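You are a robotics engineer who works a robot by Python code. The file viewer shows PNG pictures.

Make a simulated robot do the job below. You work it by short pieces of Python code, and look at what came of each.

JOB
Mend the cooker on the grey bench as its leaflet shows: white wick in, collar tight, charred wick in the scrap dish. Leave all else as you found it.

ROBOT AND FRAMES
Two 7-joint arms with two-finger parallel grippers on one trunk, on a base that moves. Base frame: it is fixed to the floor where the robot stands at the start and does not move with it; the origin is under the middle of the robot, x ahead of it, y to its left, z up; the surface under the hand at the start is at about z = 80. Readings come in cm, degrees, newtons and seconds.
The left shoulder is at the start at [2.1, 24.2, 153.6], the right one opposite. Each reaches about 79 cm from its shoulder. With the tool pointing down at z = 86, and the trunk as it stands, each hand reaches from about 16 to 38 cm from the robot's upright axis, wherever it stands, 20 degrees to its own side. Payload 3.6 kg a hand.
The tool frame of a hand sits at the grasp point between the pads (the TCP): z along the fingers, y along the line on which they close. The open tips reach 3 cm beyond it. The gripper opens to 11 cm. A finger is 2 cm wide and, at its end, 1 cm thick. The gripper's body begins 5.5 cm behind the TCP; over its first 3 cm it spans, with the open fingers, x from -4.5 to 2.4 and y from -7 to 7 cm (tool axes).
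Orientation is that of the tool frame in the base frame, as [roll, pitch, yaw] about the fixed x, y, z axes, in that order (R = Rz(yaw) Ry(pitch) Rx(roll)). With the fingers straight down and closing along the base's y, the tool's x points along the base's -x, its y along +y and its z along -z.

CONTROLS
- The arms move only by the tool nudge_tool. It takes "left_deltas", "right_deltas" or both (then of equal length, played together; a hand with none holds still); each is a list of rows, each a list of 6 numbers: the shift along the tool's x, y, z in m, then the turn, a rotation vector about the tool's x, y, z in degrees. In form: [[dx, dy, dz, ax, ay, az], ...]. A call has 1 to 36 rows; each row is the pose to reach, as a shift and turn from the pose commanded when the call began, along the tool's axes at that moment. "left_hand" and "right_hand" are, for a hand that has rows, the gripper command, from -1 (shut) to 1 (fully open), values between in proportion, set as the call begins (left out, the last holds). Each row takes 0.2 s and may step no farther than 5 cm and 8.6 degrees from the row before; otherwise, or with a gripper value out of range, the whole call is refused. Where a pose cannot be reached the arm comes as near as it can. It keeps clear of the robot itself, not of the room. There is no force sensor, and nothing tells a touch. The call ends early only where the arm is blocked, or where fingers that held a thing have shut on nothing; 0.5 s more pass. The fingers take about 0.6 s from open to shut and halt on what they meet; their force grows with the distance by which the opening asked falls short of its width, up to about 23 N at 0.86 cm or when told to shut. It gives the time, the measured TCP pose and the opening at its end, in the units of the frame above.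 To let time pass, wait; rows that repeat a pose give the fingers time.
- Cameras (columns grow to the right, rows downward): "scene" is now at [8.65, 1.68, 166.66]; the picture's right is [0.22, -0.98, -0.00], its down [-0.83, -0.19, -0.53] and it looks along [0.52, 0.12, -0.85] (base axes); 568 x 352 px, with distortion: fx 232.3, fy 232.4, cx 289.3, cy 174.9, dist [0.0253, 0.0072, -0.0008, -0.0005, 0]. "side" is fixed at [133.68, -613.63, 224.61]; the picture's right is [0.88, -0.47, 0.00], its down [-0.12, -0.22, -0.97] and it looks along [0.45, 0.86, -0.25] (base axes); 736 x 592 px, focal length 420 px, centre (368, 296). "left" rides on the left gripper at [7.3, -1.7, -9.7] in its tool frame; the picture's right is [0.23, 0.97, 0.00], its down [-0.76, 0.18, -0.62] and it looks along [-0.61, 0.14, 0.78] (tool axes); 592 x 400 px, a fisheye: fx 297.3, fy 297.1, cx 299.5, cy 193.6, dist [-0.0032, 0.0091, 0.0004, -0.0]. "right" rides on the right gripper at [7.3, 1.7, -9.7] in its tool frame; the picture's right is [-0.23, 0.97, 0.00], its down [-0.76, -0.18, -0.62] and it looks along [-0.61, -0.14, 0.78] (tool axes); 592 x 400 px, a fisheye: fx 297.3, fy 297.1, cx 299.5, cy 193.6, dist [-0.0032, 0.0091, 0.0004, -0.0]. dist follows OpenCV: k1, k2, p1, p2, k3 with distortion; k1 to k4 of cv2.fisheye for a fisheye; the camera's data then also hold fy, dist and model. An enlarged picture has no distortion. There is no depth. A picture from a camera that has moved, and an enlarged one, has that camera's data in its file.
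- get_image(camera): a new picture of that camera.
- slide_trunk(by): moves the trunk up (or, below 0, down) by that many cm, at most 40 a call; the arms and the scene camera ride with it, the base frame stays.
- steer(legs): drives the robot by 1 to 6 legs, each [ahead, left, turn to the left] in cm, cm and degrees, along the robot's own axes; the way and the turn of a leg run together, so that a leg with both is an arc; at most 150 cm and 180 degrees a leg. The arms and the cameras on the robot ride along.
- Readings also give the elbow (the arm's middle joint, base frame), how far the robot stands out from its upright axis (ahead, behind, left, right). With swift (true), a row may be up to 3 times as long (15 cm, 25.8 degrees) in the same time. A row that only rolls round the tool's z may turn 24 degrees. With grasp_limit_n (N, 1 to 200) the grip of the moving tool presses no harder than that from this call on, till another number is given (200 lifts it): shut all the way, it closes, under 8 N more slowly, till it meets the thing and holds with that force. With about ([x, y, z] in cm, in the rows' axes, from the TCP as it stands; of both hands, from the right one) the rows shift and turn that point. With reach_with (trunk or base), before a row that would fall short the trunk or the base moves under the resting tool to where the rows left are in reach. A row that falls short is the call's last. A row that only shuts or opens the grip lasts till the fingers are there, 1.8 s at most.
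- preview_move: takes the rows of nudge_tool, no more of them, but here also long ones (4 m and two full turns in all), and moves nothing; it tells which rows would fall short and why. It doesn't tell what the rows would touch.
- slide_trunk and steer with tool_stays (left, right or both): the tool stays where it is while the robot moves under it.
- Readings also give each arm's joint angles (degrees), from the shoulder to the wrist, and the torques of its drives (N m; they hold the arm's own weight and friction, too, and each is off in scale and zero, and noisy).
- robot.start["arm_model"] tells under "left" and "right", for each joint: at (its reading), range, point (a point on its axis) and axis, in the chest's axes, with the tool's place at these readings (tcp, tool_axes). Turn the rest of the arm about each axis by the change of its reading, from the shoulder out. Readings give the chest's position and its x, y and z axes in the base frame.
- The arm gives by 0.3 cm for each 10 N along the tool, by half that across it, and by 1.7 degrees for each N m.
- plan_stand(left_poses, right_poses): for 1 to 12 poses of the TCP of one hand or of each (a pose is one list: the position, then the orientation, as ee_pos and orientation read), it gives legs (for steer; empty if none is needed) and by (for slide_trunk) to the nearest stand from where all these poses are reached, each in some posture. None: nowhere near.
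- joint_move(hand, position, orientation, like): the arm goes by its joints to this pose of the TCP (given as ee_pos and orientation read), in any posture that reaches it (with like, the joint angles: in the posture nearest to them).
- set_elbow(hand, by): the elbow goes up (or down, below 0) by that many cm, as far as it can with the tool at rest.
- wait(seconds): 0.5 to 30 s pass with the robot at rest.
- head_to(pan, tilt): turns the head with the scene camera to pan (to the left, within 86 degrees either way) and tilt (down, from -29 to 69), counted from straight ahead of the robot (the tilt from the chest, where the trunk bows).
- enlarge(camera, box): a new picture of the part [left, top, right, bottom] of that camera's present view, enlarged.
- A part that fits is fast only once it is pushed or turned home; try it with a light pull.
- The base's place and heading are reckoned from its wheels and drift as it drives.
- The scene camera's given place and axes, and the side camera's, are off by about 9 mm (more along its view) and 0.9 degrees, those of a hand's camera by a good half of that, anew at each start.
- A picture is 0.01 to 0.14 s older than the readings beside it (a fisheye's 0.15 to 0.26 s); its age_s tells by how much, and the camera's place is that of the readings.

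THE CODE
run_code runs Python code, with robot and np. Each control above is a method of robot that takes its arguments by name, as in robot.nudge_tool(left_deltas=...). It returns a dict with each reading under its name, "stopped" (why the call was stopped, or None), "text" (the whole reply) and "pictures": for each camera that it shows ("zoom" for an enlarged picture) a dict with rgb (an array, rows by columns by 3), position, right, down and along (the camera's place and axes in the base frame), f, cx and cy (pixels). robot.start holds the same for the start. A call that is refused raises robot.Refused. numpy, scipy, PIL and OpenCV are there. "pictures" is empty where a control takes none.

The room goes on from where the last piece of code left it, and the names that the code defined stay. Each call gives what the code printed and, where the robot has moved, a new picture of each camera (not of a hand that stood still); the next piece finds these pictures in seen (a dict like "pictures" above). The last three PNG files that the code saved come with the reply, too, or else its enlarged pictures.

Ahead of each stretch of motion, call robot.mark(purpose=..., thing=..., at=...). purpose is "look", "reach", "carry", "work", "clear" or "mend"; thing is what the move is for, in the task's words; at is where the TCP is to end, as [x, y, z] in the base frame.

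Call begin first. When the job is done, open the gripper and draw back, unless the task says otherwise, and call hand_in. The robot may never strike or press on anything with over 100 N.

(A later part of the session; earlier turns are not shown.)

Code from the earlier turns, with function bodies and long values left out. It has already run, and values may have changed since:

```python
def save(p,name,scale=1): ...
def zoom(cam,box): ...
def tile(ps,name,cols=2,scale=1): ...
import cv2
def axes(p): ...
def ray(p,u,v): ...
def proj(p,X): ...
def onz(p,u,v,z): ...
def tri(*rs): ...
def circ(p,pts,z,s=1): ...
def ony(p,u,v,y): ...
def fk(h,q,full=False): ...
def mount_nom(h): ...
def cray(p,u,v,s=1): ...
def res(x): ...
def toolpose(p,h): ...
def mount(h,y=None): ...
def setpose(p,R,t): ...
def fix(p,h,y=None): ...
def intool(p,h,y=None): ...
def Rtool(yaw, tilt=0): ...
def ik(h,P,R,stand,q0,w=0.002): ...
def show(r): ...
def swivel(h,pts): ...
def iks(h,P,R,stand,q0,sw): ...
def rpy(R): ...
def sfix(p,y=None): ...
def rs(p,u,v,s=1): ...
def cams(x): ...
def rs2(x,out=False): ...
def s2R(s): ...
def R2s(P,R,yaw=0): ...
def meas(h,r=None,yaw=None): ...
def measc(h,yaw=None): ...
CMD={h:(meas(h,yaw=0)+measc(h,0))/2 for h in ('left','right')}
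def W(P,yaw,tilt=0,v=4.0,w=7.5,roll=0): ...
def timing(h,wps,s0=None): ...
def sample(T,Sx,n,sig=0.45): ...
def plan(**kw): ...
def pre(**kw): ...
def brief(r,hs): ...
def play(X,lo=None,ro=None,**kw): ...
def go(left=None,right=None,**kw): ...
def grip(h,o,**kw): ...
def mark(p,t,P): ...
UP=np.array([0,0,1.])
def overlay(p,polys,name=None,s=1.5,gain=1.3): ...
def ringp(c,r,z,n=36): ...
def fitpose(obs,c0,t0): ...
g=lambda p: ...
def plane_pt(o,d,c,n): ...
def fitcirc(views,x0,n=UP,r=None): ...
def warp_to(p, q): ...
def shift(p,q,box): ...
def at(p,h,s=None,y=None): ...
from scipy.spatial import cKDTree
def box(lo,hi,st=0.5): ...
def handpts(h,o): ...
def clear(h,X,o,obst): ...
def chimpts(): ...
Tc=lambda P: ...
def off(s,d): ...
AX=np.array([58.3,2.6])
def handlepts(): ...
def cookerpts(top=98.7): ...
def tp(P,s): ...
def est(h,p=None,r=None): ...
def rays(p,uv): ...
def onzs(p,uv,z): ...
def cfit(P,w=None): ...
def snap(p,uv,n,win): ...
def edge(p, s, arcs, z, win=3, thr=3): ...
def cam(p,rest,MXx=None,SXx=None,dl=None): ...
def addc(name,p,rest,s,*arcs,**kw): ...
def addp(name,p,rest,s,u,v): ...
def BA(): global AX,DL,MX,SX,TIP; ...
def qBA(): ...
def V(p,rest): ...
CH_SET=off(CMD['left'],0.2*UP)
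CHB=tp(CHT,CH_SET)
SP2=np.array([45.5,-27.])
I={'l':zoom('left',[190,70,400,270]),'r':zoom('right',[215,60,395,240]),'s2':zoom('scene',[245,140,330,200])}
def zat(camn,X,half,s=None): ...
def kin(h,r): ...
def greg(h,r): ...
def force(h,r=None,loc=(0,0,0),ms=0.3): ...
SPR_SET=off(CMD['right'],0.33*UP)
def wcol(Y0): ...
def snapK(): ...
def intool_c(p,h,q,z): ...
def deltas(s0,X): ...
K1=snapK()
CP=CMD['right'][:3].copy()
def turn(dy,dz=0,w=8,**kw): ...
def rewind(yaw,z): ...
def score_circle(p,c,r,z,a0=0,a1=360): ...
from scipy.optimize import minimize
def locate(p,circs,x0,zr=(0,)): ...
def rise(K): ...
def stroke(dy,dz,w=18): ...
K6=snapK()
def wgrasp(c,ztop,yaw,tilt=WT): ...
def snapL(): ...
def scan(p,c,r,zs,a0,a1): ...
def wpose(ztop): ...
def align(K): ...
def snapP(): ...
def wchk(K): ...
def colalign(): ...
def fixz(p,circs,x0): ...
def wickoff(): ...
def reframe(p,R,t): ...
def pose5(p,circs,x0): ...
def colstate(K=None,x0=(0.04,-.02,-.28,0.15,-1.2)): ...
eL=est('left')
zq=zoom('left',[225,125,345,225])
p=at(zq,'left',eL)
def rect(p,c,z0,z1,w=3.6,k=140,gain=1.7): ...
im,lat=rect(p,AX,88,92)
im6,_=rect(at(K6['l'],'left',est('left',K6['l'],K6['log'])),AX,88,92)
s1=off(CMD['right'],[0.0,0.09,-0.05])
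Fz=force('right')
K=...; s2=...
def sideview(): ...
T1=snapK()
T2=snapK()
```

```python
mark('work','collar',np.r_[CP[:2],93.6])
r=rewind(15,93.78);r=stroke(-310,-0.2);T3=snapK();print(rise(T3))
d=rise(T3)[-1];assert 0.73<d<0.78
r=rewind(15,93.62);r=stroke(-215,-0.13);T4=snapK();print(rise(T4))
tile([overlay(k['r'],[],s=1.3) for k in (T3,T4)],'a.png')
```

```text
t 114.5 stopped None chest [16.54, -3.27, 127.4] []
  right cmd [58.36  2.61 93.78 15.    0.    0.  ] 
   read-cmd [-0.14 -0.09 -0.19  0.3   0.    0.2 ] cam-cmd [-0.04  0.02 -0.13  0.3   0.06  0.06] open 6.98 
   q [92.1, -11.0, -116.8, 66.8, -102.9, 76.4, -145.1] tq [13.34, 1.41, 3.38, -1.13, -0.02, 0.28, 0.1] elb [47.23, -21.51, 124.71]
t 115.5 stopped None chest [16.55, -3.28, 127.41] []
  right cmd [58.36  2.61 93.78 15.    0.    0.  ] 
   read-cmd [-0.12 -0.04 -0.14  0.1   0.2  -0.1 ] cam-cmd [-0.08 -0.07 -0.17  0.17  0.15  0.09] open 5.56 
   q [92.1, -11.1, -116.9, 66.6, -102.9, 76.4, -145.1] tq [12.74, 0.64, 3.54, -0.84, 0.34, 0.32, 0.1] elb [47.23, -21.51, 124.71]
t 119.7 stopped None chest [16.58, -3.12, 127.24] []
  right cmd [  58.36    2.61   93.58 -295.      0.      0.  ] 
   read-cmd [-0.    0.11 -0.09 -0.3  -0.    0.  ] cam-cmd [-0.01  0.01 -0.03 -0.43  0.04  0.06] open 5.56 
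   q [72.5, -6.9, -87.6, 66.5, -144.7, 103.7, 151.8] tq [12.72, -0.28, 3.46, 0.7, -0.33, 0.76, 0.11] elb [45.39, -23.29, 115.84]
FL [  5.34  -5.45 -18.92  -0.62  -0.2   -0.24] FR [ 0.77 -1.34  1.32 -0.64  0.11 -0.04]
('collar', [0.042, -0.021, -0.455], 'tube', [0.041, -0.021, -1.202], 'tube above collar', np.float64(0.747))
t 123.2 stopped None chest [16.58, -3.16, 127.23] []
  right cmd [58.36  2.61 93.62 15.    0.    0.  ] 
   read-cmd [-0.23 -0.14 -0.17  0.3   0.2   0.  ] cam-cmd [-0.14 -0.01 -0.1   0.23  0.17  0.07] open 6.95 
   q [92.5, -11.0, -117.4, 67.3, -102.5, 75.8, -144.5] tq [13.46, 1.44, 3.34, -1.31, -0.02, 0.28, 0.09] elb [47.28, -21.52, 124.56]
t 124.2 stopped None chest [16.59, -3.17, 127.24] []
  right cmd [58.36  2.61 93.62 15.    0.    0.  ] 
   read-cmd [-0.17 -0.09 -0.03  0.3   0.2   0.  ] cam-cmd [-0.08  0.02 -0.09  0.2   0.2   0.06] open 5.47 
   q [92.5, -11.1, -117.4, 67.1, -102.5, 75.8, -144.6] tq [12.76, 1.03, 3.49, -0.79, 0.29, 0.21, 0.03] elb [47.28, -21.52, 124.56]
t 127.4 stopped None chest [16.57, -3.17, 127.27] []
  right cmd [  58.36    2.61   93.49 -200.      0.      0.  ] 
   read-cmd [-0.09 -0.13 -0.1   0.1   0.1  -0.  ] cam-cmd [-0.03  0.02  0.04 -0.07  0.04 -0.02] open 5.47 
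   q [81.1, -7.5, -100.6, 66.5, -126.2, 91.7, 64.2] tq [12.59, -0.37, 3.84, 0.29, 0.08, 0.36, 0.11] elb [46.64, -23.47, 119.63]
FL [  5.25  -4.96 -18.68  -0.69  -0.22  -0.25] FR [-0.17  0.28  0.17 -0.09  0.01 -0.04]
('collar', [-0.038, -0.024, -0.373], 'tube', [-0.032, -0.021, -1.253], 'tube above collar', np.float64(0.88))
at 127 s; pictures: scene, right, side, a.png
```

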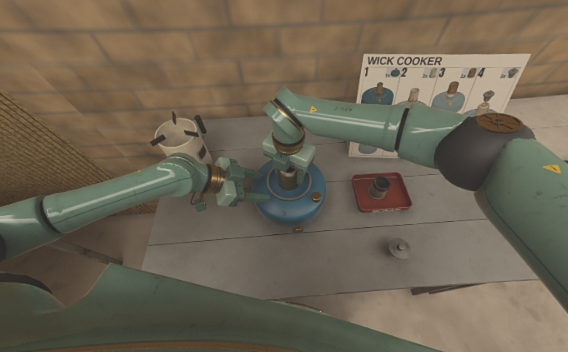

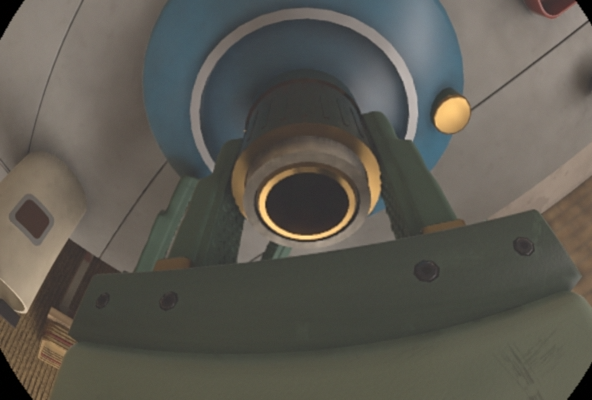

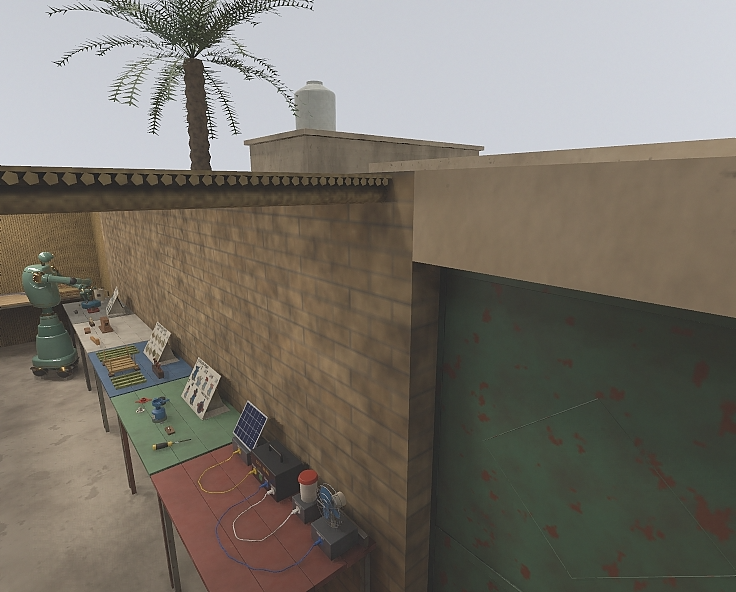

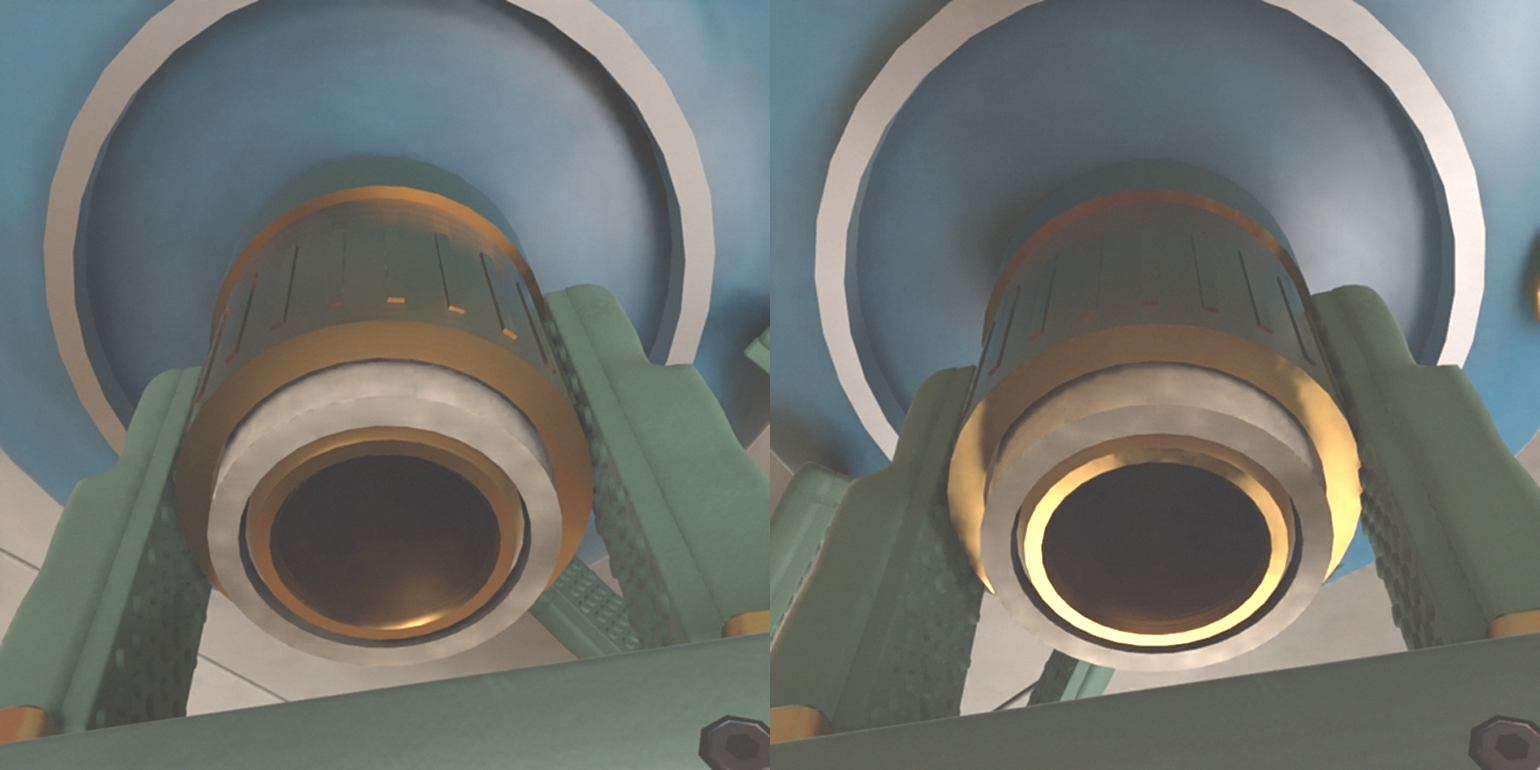

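```python
def ribs(K):
    p=intool(K['r'],'right');c=rise(K)[1];a=np.radians(np.arange(-50,80,.1));zs=c[2]+np.linspace(0.1,3.3,140)
    P=np.stack([np.c_[c[0]+2.81*np.cos(a),c[1]+2.81*np.sin(a),np.full(len(a),z)] for z in zs]);uv=proj(p,P.reshape(-1,3)).astype(np.float32).reshape(len(zs),len(a),2)
    return {'rgb':np.clip(cv2.remap(p['rgb'],uv[...,0],uv[...,1],cv2.INTER_CUBIC)*2.,0,255).astype(np.uint8)}
TT=[T4]
for dy in (-50,-8,-8):
    r=turn(dy,dy/1800,7 if dy<-10 else 4);TT.append(snapK());print(rise(TT[-1]))
    if r['right_joint torques'][6]>0.45:break
tile([ribs(k) for k in TT],'a.png',1);tile([T4['s2'],TT[-1]['s2']],'b.png',1,1.6)
```

```text
t 129.4 stopped None chest [16.58, -3.17, 127.28] []
  right cmd [  58.36    2.61   93.46 -250.      0.      0.  ] 
   read-cmd [-0.09 -0.13 -0.1   0.5   0.1   0.1 ] cam-cmd [-0.02  0.03 -0.17  0.55  0.07 -0.07] open 5.47 
   q [77.5, -7.0, -95.2, 66.6, -133.8, 96.6, 110.9] tq [12.46, -0.73, 3.98, 0.89, 0.16, 0.41, 0.28] elb [46.27, -23.38, 117.78]
FL [  3.01  -4.77 -15.97  -0.31  -0.4    0.21] FR [-1.46 -0.43  0.7   0.14 -0.2  -0.21]
('collar', [-0.037, -0.021, -0.38], 'tube', [-0.035, -0.018, -1.276], 'tube above collar', np.float64(0.896))
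t 130.4 stopped None chest [16.58, -3.15, 127.28] []
  right cmd [  58.36    2.61   93.46 -258.      0.      0.  ] 
   read-cmd [-0.2   0.03 -0.08  1.    0.1   0.  ] cam-cmd [-0.1   0.17 -0.05  0.88 -0.02 -0.07] open 5.52 
   q [76.9, -7.1, -94.4, 66.5, -135.2, 97.5, 117.9] tq [12.23, -0.11, 3.73, 0.68, 0.31, 0.7, 0.48] elb [45.92, -23.28, 117.66]
FL [  6.02  -6.47 -19.1   -0.52  -0.14  -0.25] FR [-1.99 -1.77  0.49  0.26 -0.13 -0.41]
('collar', [-0.006, -0.02, -0.383], 'tube', [-0.007, -0.019, -1.278], 'tube above collar', np.float64(0.895))
at 130 s; pictures: scene, right, side, a.png, b.png
```

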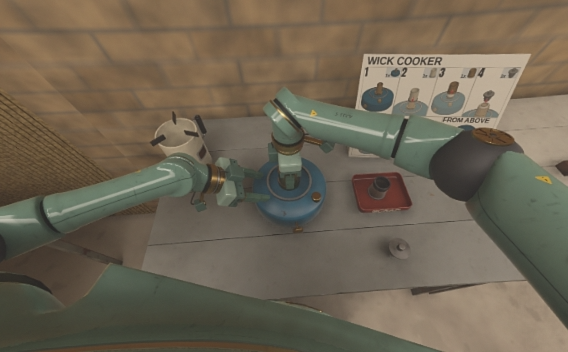

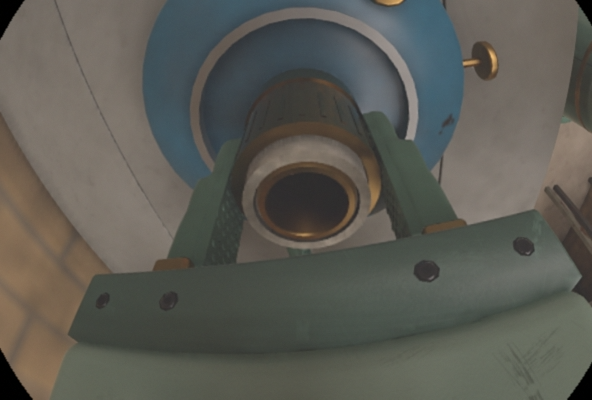

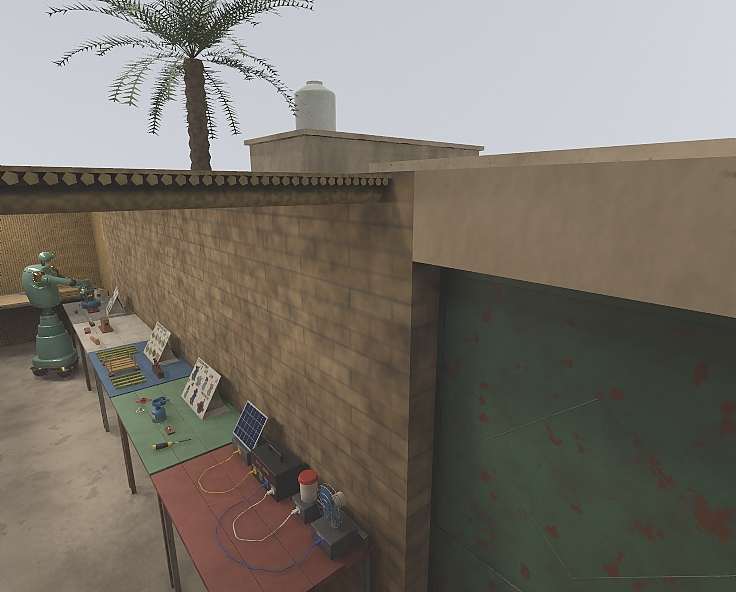

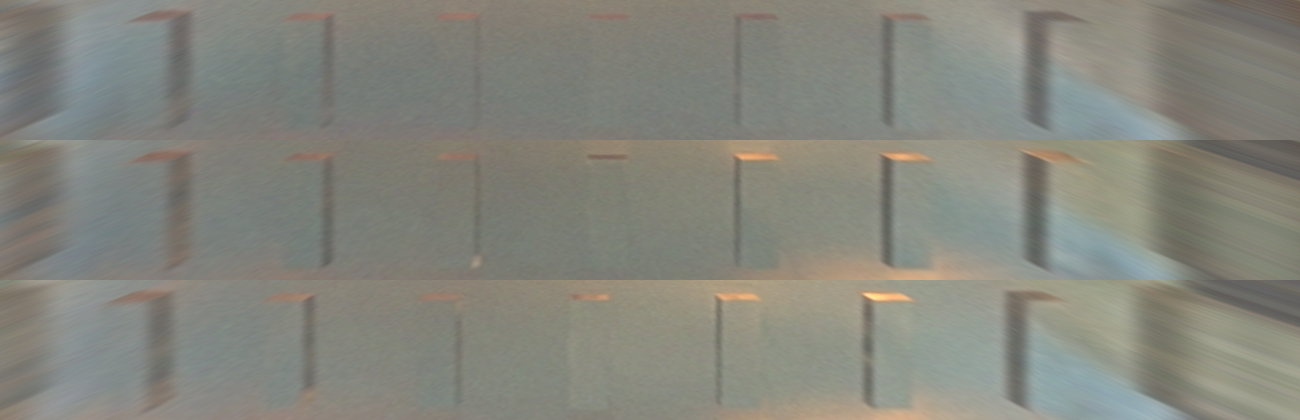

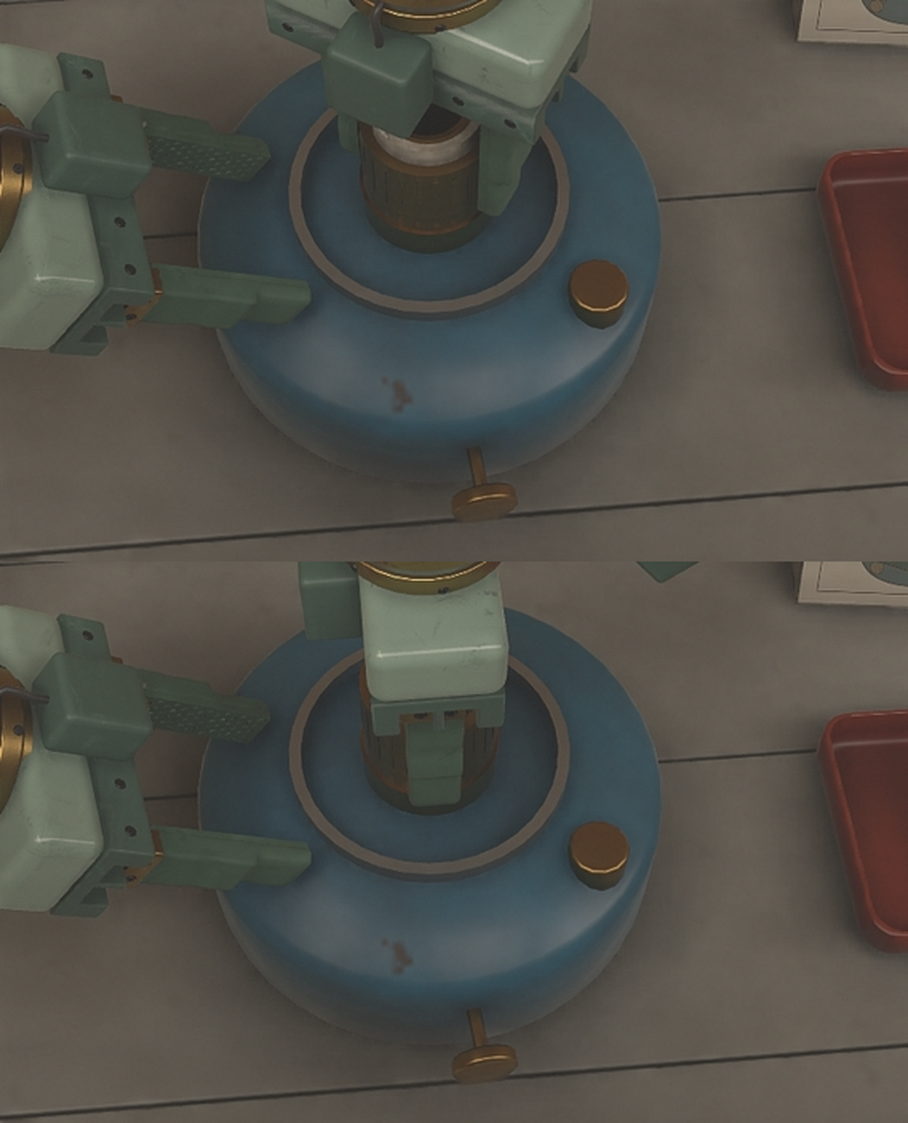

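```python
r=turn(-6,0,4);TT.append(snapK());print(rise(TT[-1]),K1['est'][3],TT[-1]['est'][3],TT[-2]['est'][3])
tile([ribs(k) for k in TT[1:]+[K1]],'a.png',1)
sp=zat('scene',np.r_[SP2,83],4.5);p=sfix(sp);SPP=fixz(p,[(2.57,0,0,360),(0.72,1.5,0,360)],np.r_[SP2,83.58]);print(SPP,SPR_SET)
overlay(p,[ringp(SPP,2.57,83.58),ringp(SPP,.75,85.08)],'b.png',2,1.5)
```

```text
t 131.2 stopped None chest [16.58, -3.16, 127.27] []
  right cmd [  58.36    2.61   93.46 -264.      0.      0.  ] 
   read-cmd [-0.21 -0.14 -0.07  0.9  -0.1  -0.  ] cam-cmd [-0.09  0.02 -0.09  0.74 -0.1  -0.14] open 5.55 
   q [75.4, -7.0, -92.1, 66.5, -138.5, 99.7, 122.6] tq [12.66, -1.18, 3.61, 0.64, 0.5, 0.94, 0.39] elb [45.92, -23.56, 116.66]
FL [  6.    -5.89 -19.05  -0.6   -0.16  -0.27] FR [ 0.59  1.6   0.57 -0.57  0.64 -0.32]
('collar', [-0.066, -0.019, -0.386], 'tube', [-0.07, -0.015, -1.275], 'tube above collar', np.float64(0.889)) -289.8076383409765 -263.1807214057205 -257.06105261770995
[ 45.59 -26.9 ] [  45.5   -27.     86.96 -195.      0.      0.  ]
at 131 s; pictures: scene, right, side, a.png, b.png
```

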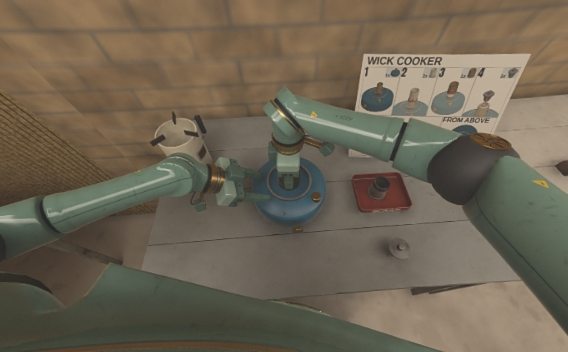

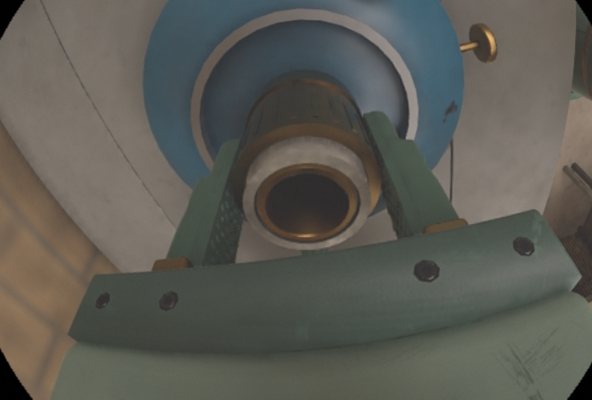

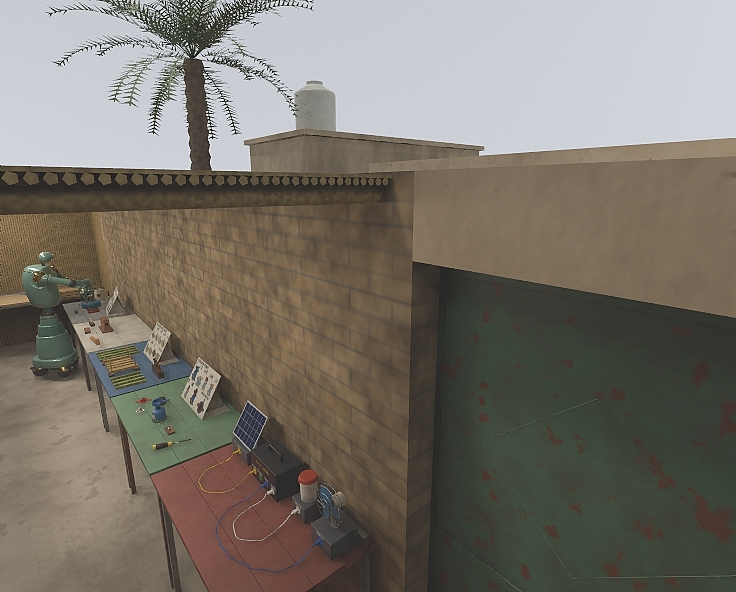

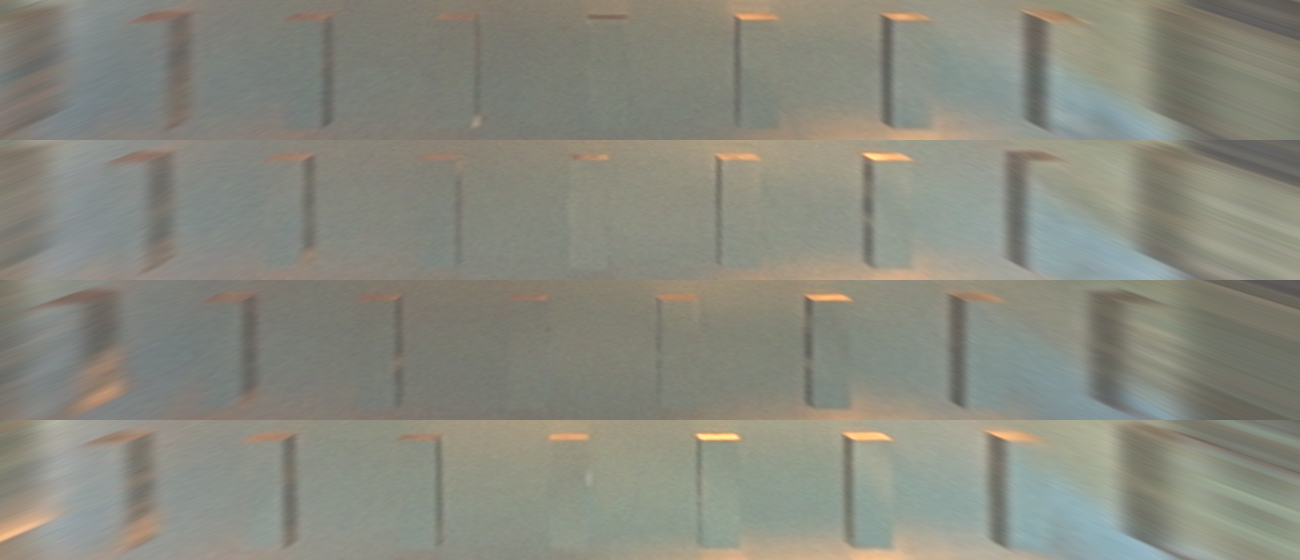

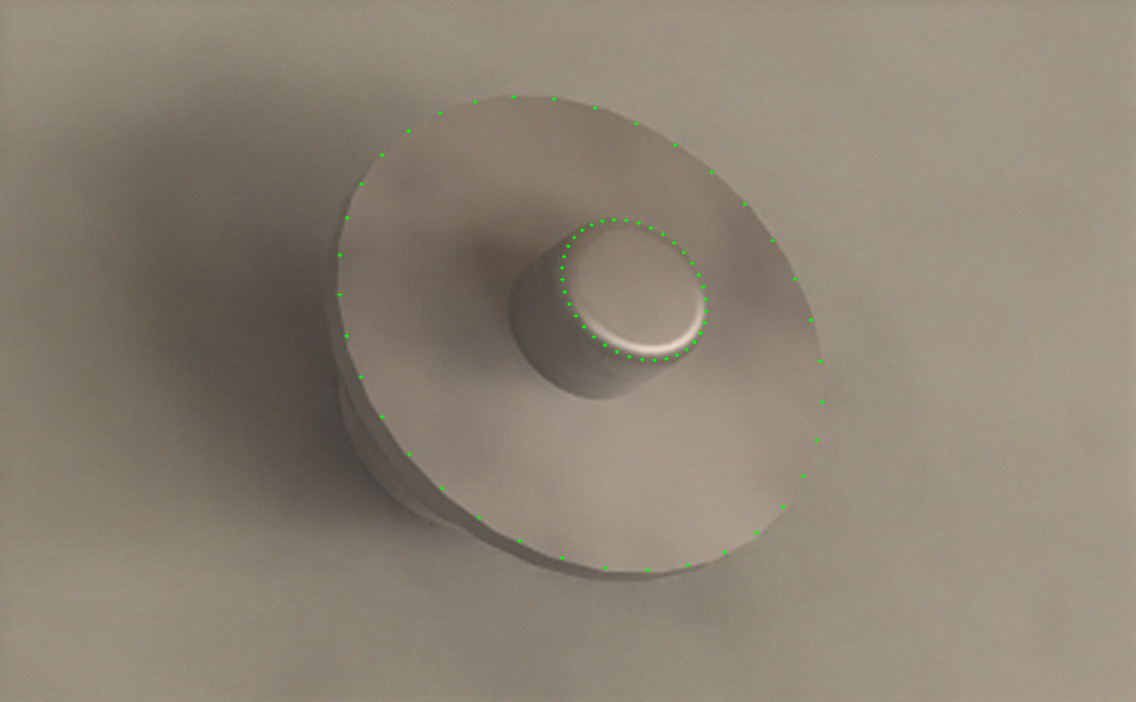

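```python
sr=CMD['right'];sl=CMD['left'];SPY=-215
wr=[1.5,(off(sr,6*UP),2.3,7),W([52,-11,100],-245,0),W(np.r_[SPP+[0.3,1],92.5],SPY-3,0),W(np.r_[SPP,88.9],SPY,0,v=1.8),0.5]
wl=[(off(sl,2*UP),1.2,7),W([54,16,97],-63,34),W([57.5,25.5,102],-61,12),(off(CH_SET,7*UP),3.5,7),(CH_SET,1.9,7)]
X=plan(left=wl,right=wr);pre(left=wl,right=wr)
c=clear('left',X['left'],3.6,CHB);print(c,clear('right',X['right'],6.8,cookerpts(94.8)));assert c.min()>0.9
c=np.array([cKDTree(tp(handpts('right',6.8),b)).query(tp(handpts('left',5),a))[0].min() for a,b in zip(X['left'],X['right'])]);print(c);assert c.min()>1.2
mark('reach','flame spreader of the cooker',np.r_[SPP,87])
r=go(left=wl,right=wr,lo=3.6,ro=6.8)
U0={'r':zoom('right',[215,50,395,230]),'l':zoom('left',[200,10,550,290]),'er':est('right'),'el':est('left')}
p=intool(U0['r'],'right');dsc=locate(p,[(2.57,0,0,360),(2.57,0.33,-40,60)],[0,0,5.3],np.arange(-.3,.31,.1));print(dsc)
overlay(p,[ringp(dsc,2.57,dsc[2]),ringp(dsc,.75,dsc[2]-1.5)],'a.png',1.5,1.5)
overlay(at(U0['l'],'left',U0['el']),[ringp([65.38,34.97],5.49,94.7,90),ringp([65.38,34.97],5.49,79.75,60)],'b.png',2)
```

```text
{'left': 17, 'right': 17} every row is in reach
[11.32 11.3  11.02 10.61  9.82  9.07  7.21  5.12  3.26  2.09  1.59  1.45  1.41  1.34  1.15  1.15  1.15] [ 0.55  0.55  0.55  0.55  1.26  1.71  2.83  5.64  8.61  8.6   9.86 12.25 14.94 16.46 16.57 16.68 16.69]
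[ 4.13  3.88  4.76  7.04  9.01 13.41 18.81 24.69 30.87 36.37 40.36 43.64 46.89 48.77 49.33 49.6  49.63]
t 135.5 stopped None chest [16.72, -3.17, 127.23] []
  left cmd [ 60.67  32.35  94.   -60.     0.     0.  ] 
   read-cmd [-0.12  0.17 -0.17 -0.   -0.    0.1 ] cam-cmd [-0.16  0.26  0.03 -0.03 -0.03  0.12] open 3.47 
   q [46.6, 62.4, -52.8, 97.7, 101.4, -103.6, 6.3] tq [9.25, 4.81, 7.58, 2.58, 0.03, 0.03, 0.0] elb [35.08, 46.23, 116.08]
  right cmd [  45.59  -26.9    88.9  -215.      0.      0.  ] 
   read-cmd [-0.09 -0.01  0.05  0.4   0.2   0.1 ] cam-cmd [0.04 0.07 0.01 0.21 0.22 0.02] open 6.8 
   q [74.9, 50.7, -106.8, 120.8, -142.5, 83.2, 83.0] tq [9.32, 3.24, 3.22, 1.66, -0.02, 0.33, 0.1] elb [34.7, -51.42, 118.98]
[-0.11  0.15  5.23]
at 136 s; pictures: scene, right, left, side, a.png, b.png
```

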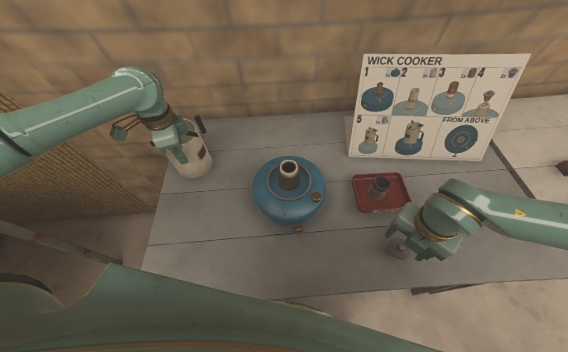

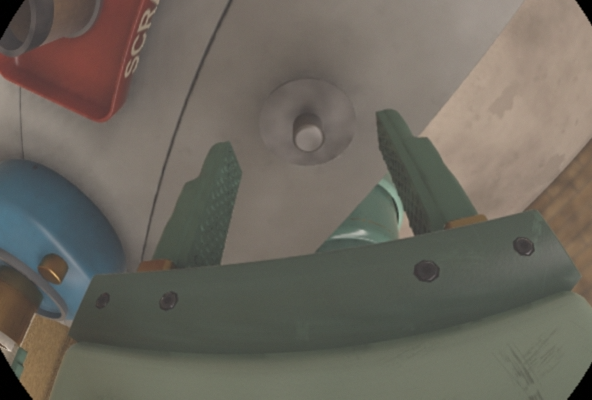

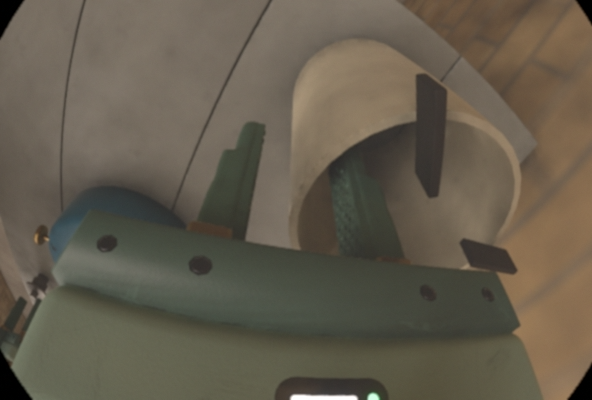

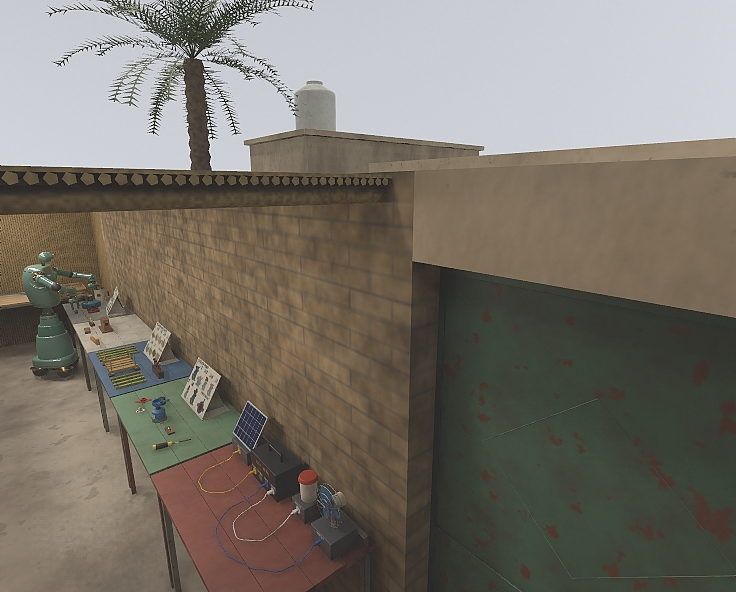

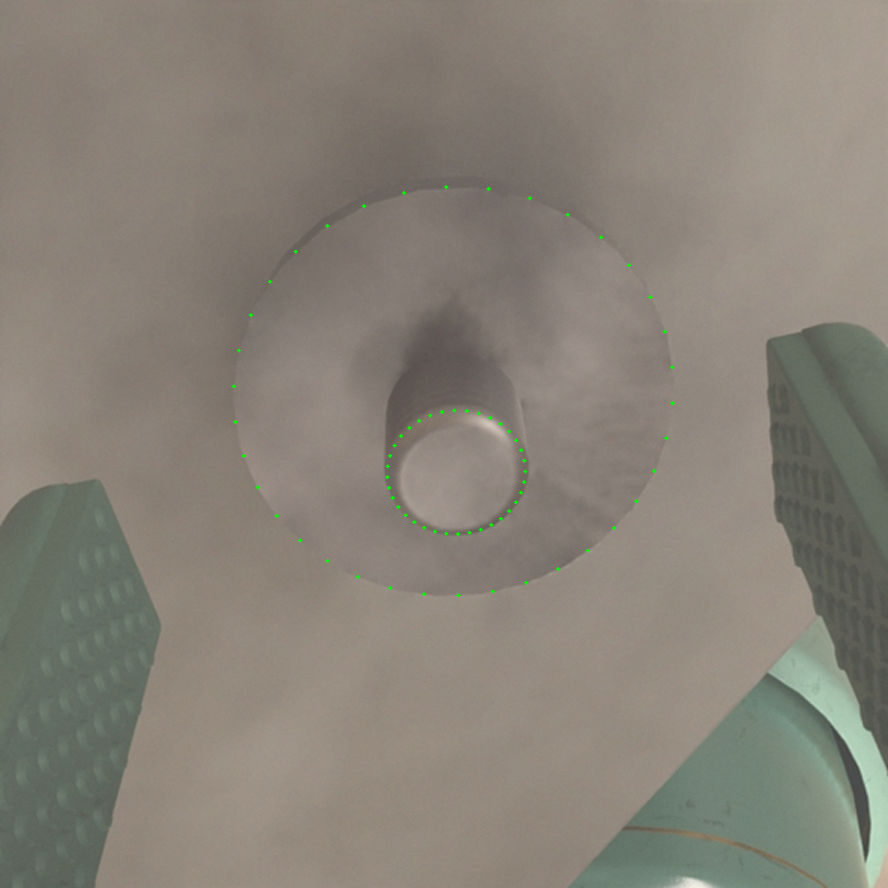

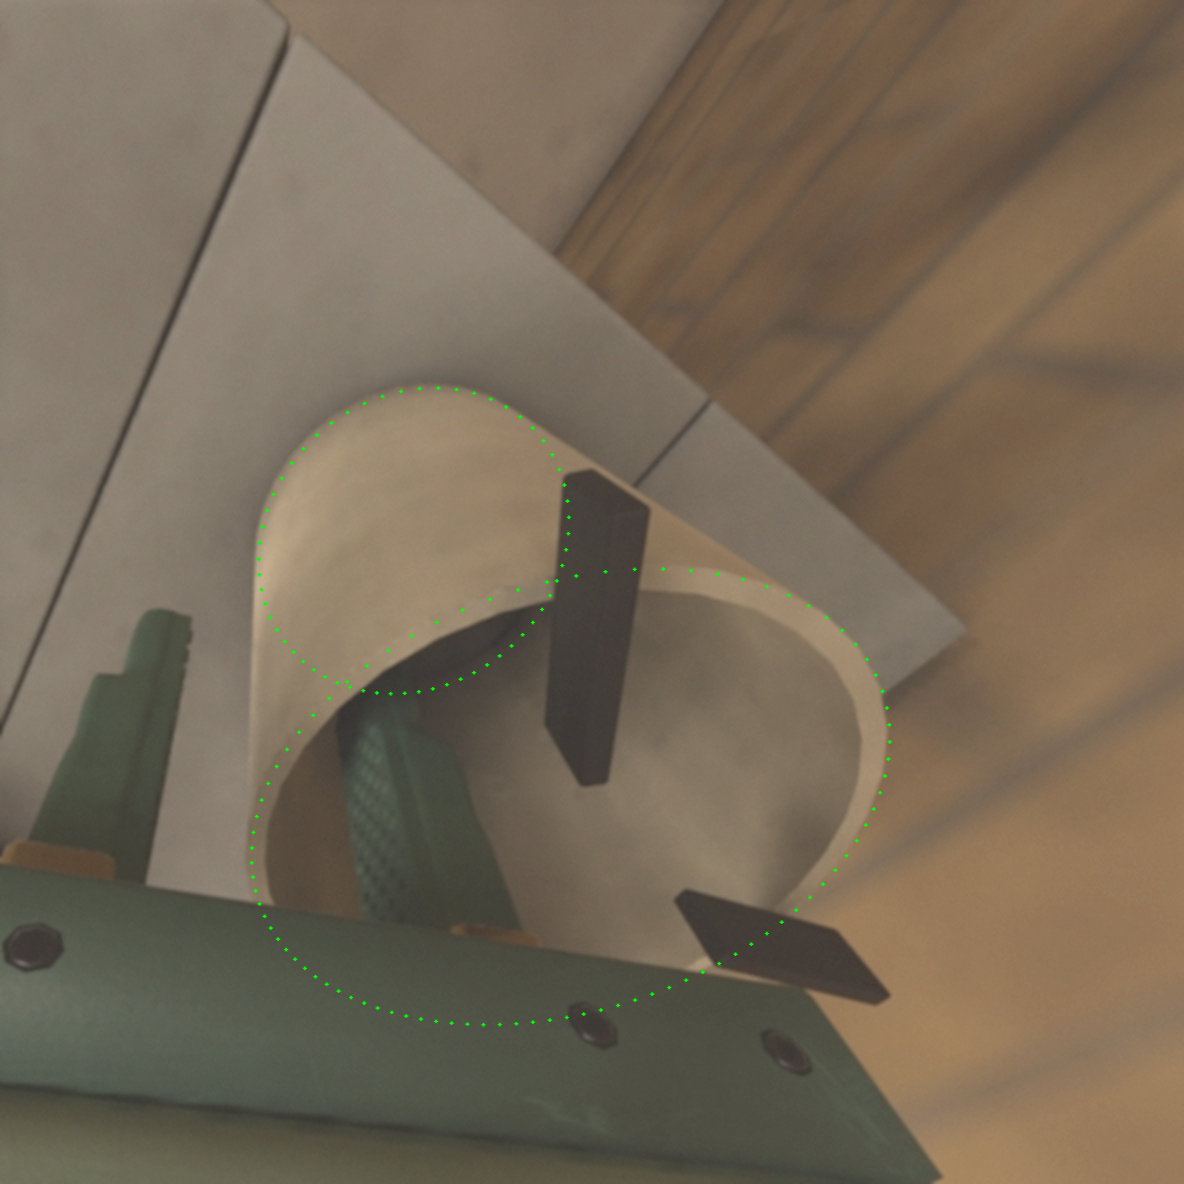

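```python
sc2=zoom('scene',[245,140,330,200]);print('cooker',fixz(sfix(sc2),[(6.06,0,60,300),(5.55,0,60,300),(1.45,6.17,0,360)],np.r_[AX,88.59]),fixz(sfix(I['s2']),[(6.06,0,60,300),(5.55,0,60,300),(1.45,6.17,0,360)],np.r_[AX,88.59]))
pl_=intool(U0['l'],'left');c0_=s2R(U0['el']).T@(np.array([65.38,34.97,94.72])-U0['el'][:3])
def fch(x): return -(score_circle(pl_,x[:2],x[2],c0_[2],-105,175)+score_circle(pl_,x[:2],x[3],c0_[2],-105,175)+0.7*score_circle(pl_,x[:2],x[2],c0_[2]+x[4],-90,-5))
st=np.r_[c0_[:2],5.5,5.2,15];m=minimize(fch,st,method='Nelder-Mead',options=dict(initial_simplex=st+np.r_[np.zeros((1,5)),np.eye(5)*.04]));print(c0_,m.x);CHF=m.x
sl=off(CMD['left'],s2R(CMD['left'])@[CHF[0],CHF[1]-(CHF[2]+CHF[3])/2+0.03,0]);sr=off(CMD['right'],s2R(CMD['right'])@(dsc-[0,-0.02,3.38]))
assert np.linalg.norm(sl-CMD['left'])<0.7
mark('reach','flame spreader of the cooker',sr)
r=go(left=[(sl,0.2,7)],right=[(sr,0.9,7)],ro=3)
p=intool(zoom('right',[215,60,395,240]),'right');d2=locate(p,[(2.57,0,-60,85),(2.57,0,150,220),(2.57,0.33,-40,60),(.75,-1.5,80,300)],[0,0,3.4],(-.08,0,.08));print(d2)
sr=off(CMD['right'],s2R(CMD['right'])@np.r_[d2[:2]-[0,-0.02],0]*0.8);assert np.linalg.norm(d2[:2])<0.35
r=play({'left':[CMD['left']]*3,'right':[sr]*3},lo=0,ro=0,grasp_limit_n=200);print(force('left'),force('right'))
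U1={'r':zoom('right',[215,60,395,240]),'l':zoom('left',[200,10,550,290]),'er':est('right'),'el':est('left')}
tile([overlay(U1[k],[],s=1.3) for k in 'rl'],'a.png');overlay(sc2,[],'b.png',2)
```

```text
cooker [58.3   2.58] [58.29  2.61]
[-0.42  5.41 -0.76] [-0.36  5.28  5.49  5.12 14.95]
t 136.6 stopped None chest [16.71, -3.17, 127.23] []
  left cmd [ 60.86  32.04  94.   -60.     0.     0.  ] 
   read-cmd [ 0.06  0.11 -0.05 -0.   -0.1   0.1 ] cam-cmd [-0.02  0.16 -0.05  0.01 -0.08  0.19] open 3.47 
   q [47.1, 61.7, -53.0, 97.3, 101.4, -104.2, 6.8] tq [9.2, 4.6, 7.79, 2.39, 0.01, 0.05, 0.0] elb [35.71, 45.93, 115.9]
  right cmd [  45.4   -26.97   87.05 -215.      0.      0.  ] 
   read-cmd [-0.16 -0.02 -0.11  0.4   0.2   0.1 ] cam-cmd [ 0.03  0.07 -0.14  0.18  0.2   0.06] open 2.96 
   q [72.4, 50.2, -107.2, 118.8, -143.9, 81.1, 83.5] tq [9.41, 2.67, 3.06, 1.65, -0.04, 0.27, 0.1] elb [34.73, -51.53, 118.02]
[ 0.06 -0.1   3.55]
t 138.0 stopped None chest [16.71, -3.15, 127.23] []
  left cmd [ 60.86  32.04  94.   -60.     0.     0.  ] 
   read-cmd [ 0.03  0.11 -0.08 -0.1  -0.1  -0.2 ] cam-cmd [-0.14  0.15 -0.05  0.16 -0.03 -0.08] open 0.31 
   q [47.2, 61.6, -53.0, 97.3, 101.5, -104.3, 6.9] tq [9.89, 4.04, 8.35, 2.68, -0.07, 0.06, -0.03] elb [35.71, 45.93, 115.9]
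  right cmd [  45.48  -26.94   87.05 -215.      0.      0.  ] 
   read-cmd [-0.1  -0.08 -0.2   0.4   0.2   0.1 ] cam-cmd [-0.08 -0.04 -0.08  0.26  0.21  0.14] open 1.48 
   q [72.4, 50.0, -107.1, 118.5, -143.8, 81.1, 83.4] tq [9.67, 2.85, 3.15, 1.54, -0.07, 0.27, 0.07] elb [35.05, -51.05, 117.86]
[ 2.53 -2.08 -0.81  0.35  0.22 -0.05] [ 0.23 -0.2   0.24 -0.04 -0.07  0.01]
at 138 s; pictures: scene, right, left, side, a.png, b.png
```

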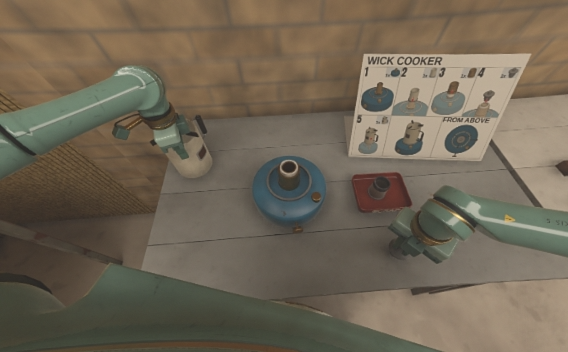

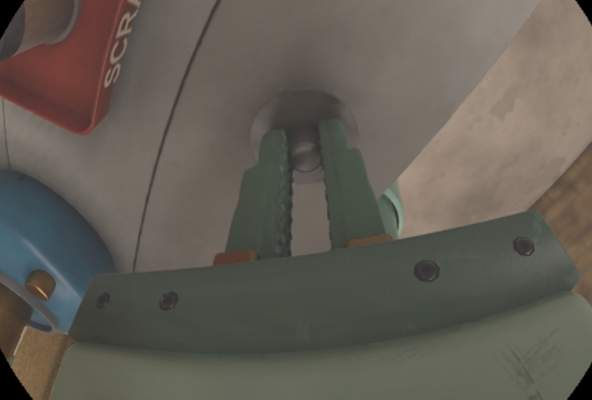

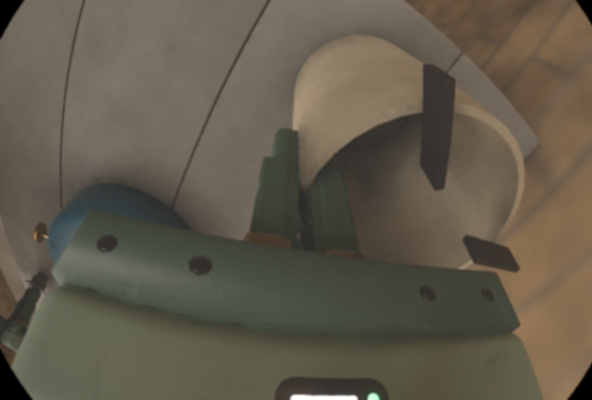

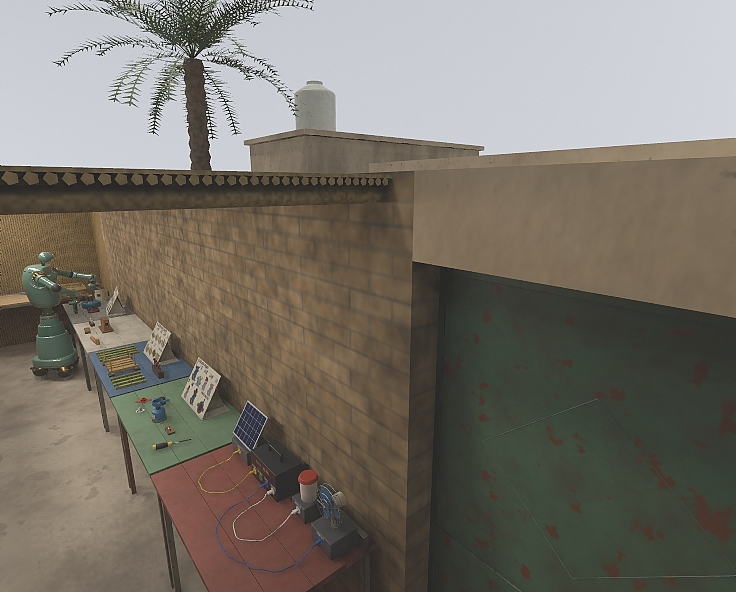

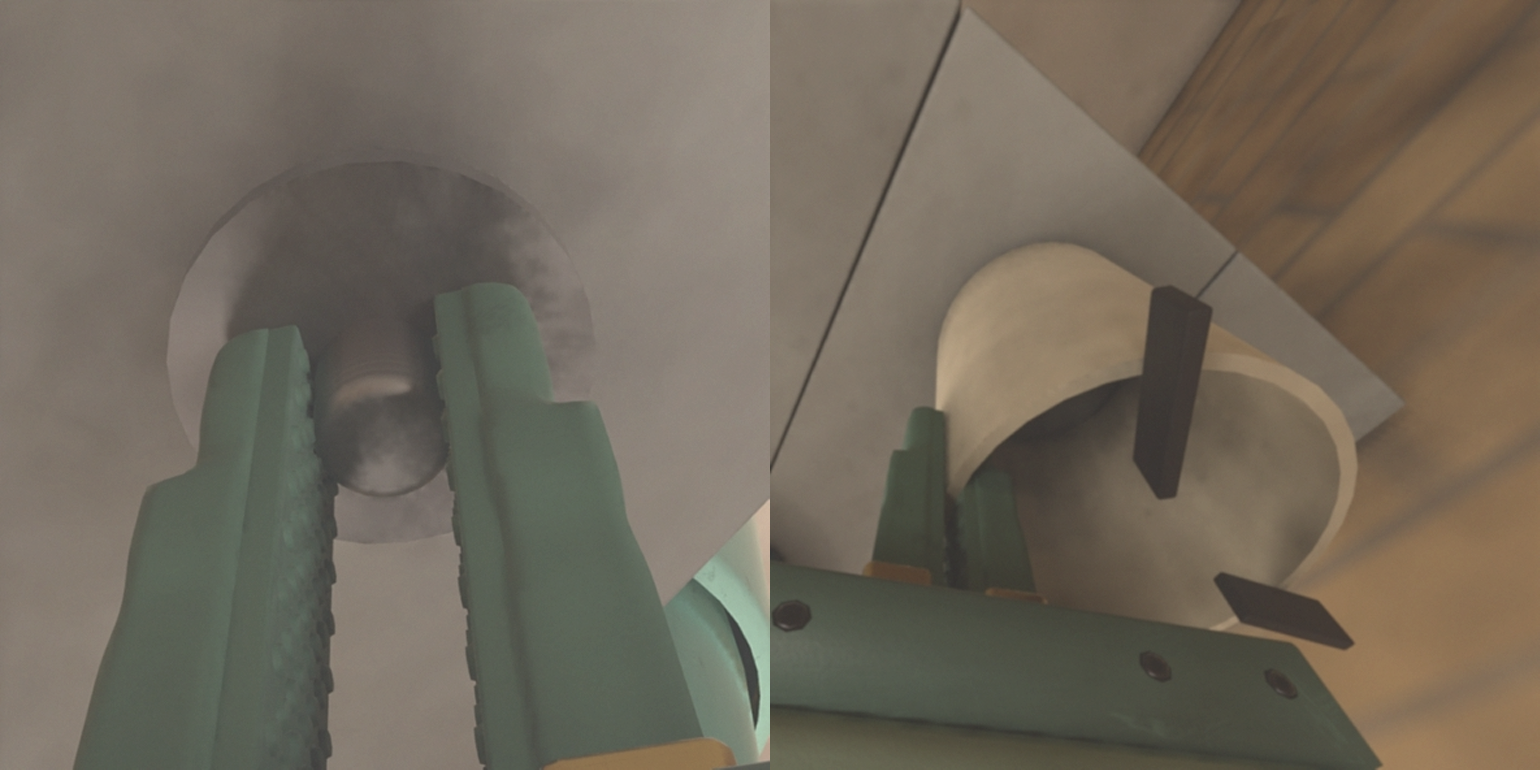

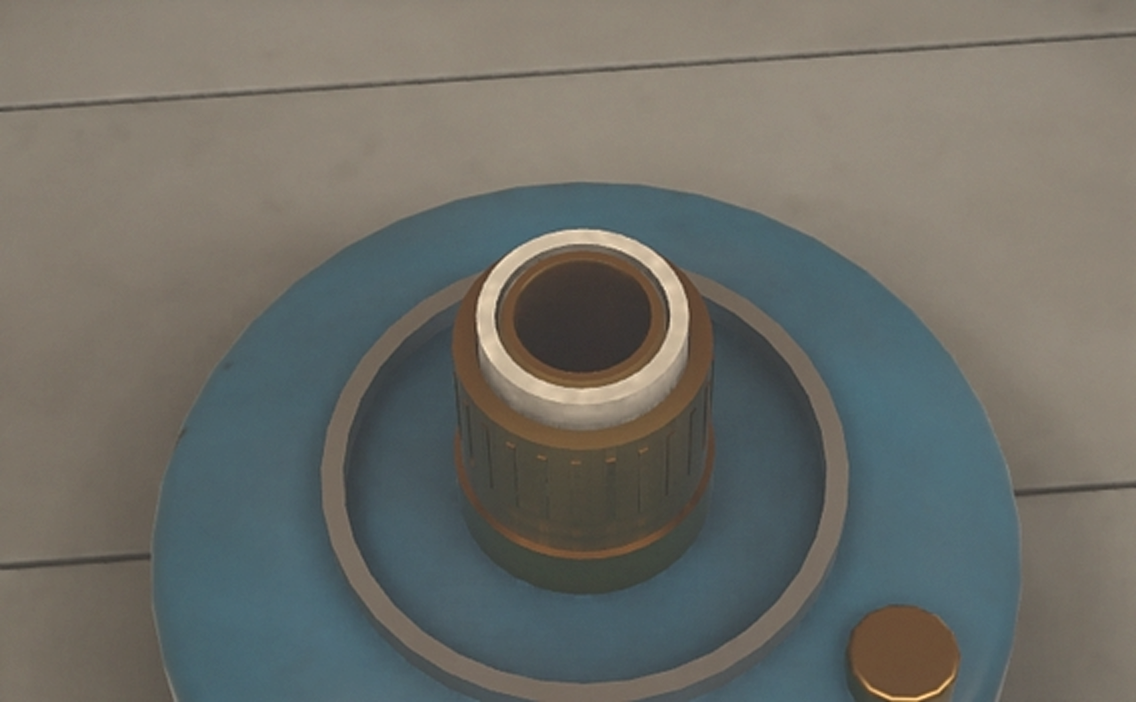

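```python
sr=CMD['right'];IY=-165;ab=W(np.r_[AX+[0.07,0.05],102.3],IY,0)[0]
wr=[(off(sr,4*UP),2,7),W([52,-12,101.5],-190,0),(off(ab,[-0.3,-0.7,2.2]),3.2,7),(ab,0.9,7),0.8]
pre(right=wr);mark('carry','flame spreader of the cooker',np.r_[AX,100.55])
r=go(right=wr)
SPC=[(2.57,0,-75,95),(2.57,0,172,205),(2.57,0.33,-40,60),(.75,-1.5,130,260)]
def spstate():
    K={'r':zoom('right',[205,0,405,200]),'est':est('right'),'s':zat('scene',np.r_[AX,96],5)};p=intool(K['r'],'right')
    d=pose5(p,SPC,[0,-.02,3.38,0,0]);d3=locate(p,SPC,[0,-.02,3.38]);t=locate(p,[(6.06,0,-100,110),(5.55,0,-100,110),(2.78,-5.28,-45,65)],[0,0,K['est'][2]-88.59],(-.16,-.08,0,.08,.16))
    print('disc',np.round(d,3).tolist(),np.round(d3,3).tolist(),'tank',np.round(t,3).tolist(),'disc z',88.59+t[2]-d3[2]);K['p']=p;return K,d3,t
V0,d,t=spstate()
overlay(V0['p'],[ringp(d,2.57,d[2]),ringp(t,6.06,t[2],60),ringp(t,2.78,t[2]-5.28)],'a.png',1.8)
zd=88.59+t[2]-d[2];overlay(sfix(V0['s']),[ringp(AX,2.57,zd),ringp(AX,1.33,zd-3.6),ringp(AX,2.78,93.87)],'b.png',2,1.6)
```

```text
{'right': 17} every row is in reach
t 141.4 stopped None chest [16.73, -3.15, 127.27] []
  right cmd [  58.36    2.66  102.3  -165.      0.      0.  ] 
   read-cmd [-0.3   0.08 -0.04  0.2   0.1   0.1 ] cam-cmd [-0.1   0.12 -0.08  0.12  0.05  0.08] open 1.48 
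   q [93.8, -6.2, -100.3, 73.2, -116.9, 96.0, 30.2] tq [13.16, 1.46, 4.05, -0.47, -0.05, 0.18, 0.11] elb [48.01, -23.89, 126.14]
disc [0.027, -0.019, 3.329, 0.424, 0.499] [0.022, -0.017, 3.337] tank [0.047, 0.065, 13.868] disc z 99.12098007713988
at 141 s; pictures: scene, right, side, a.png, b.png
```

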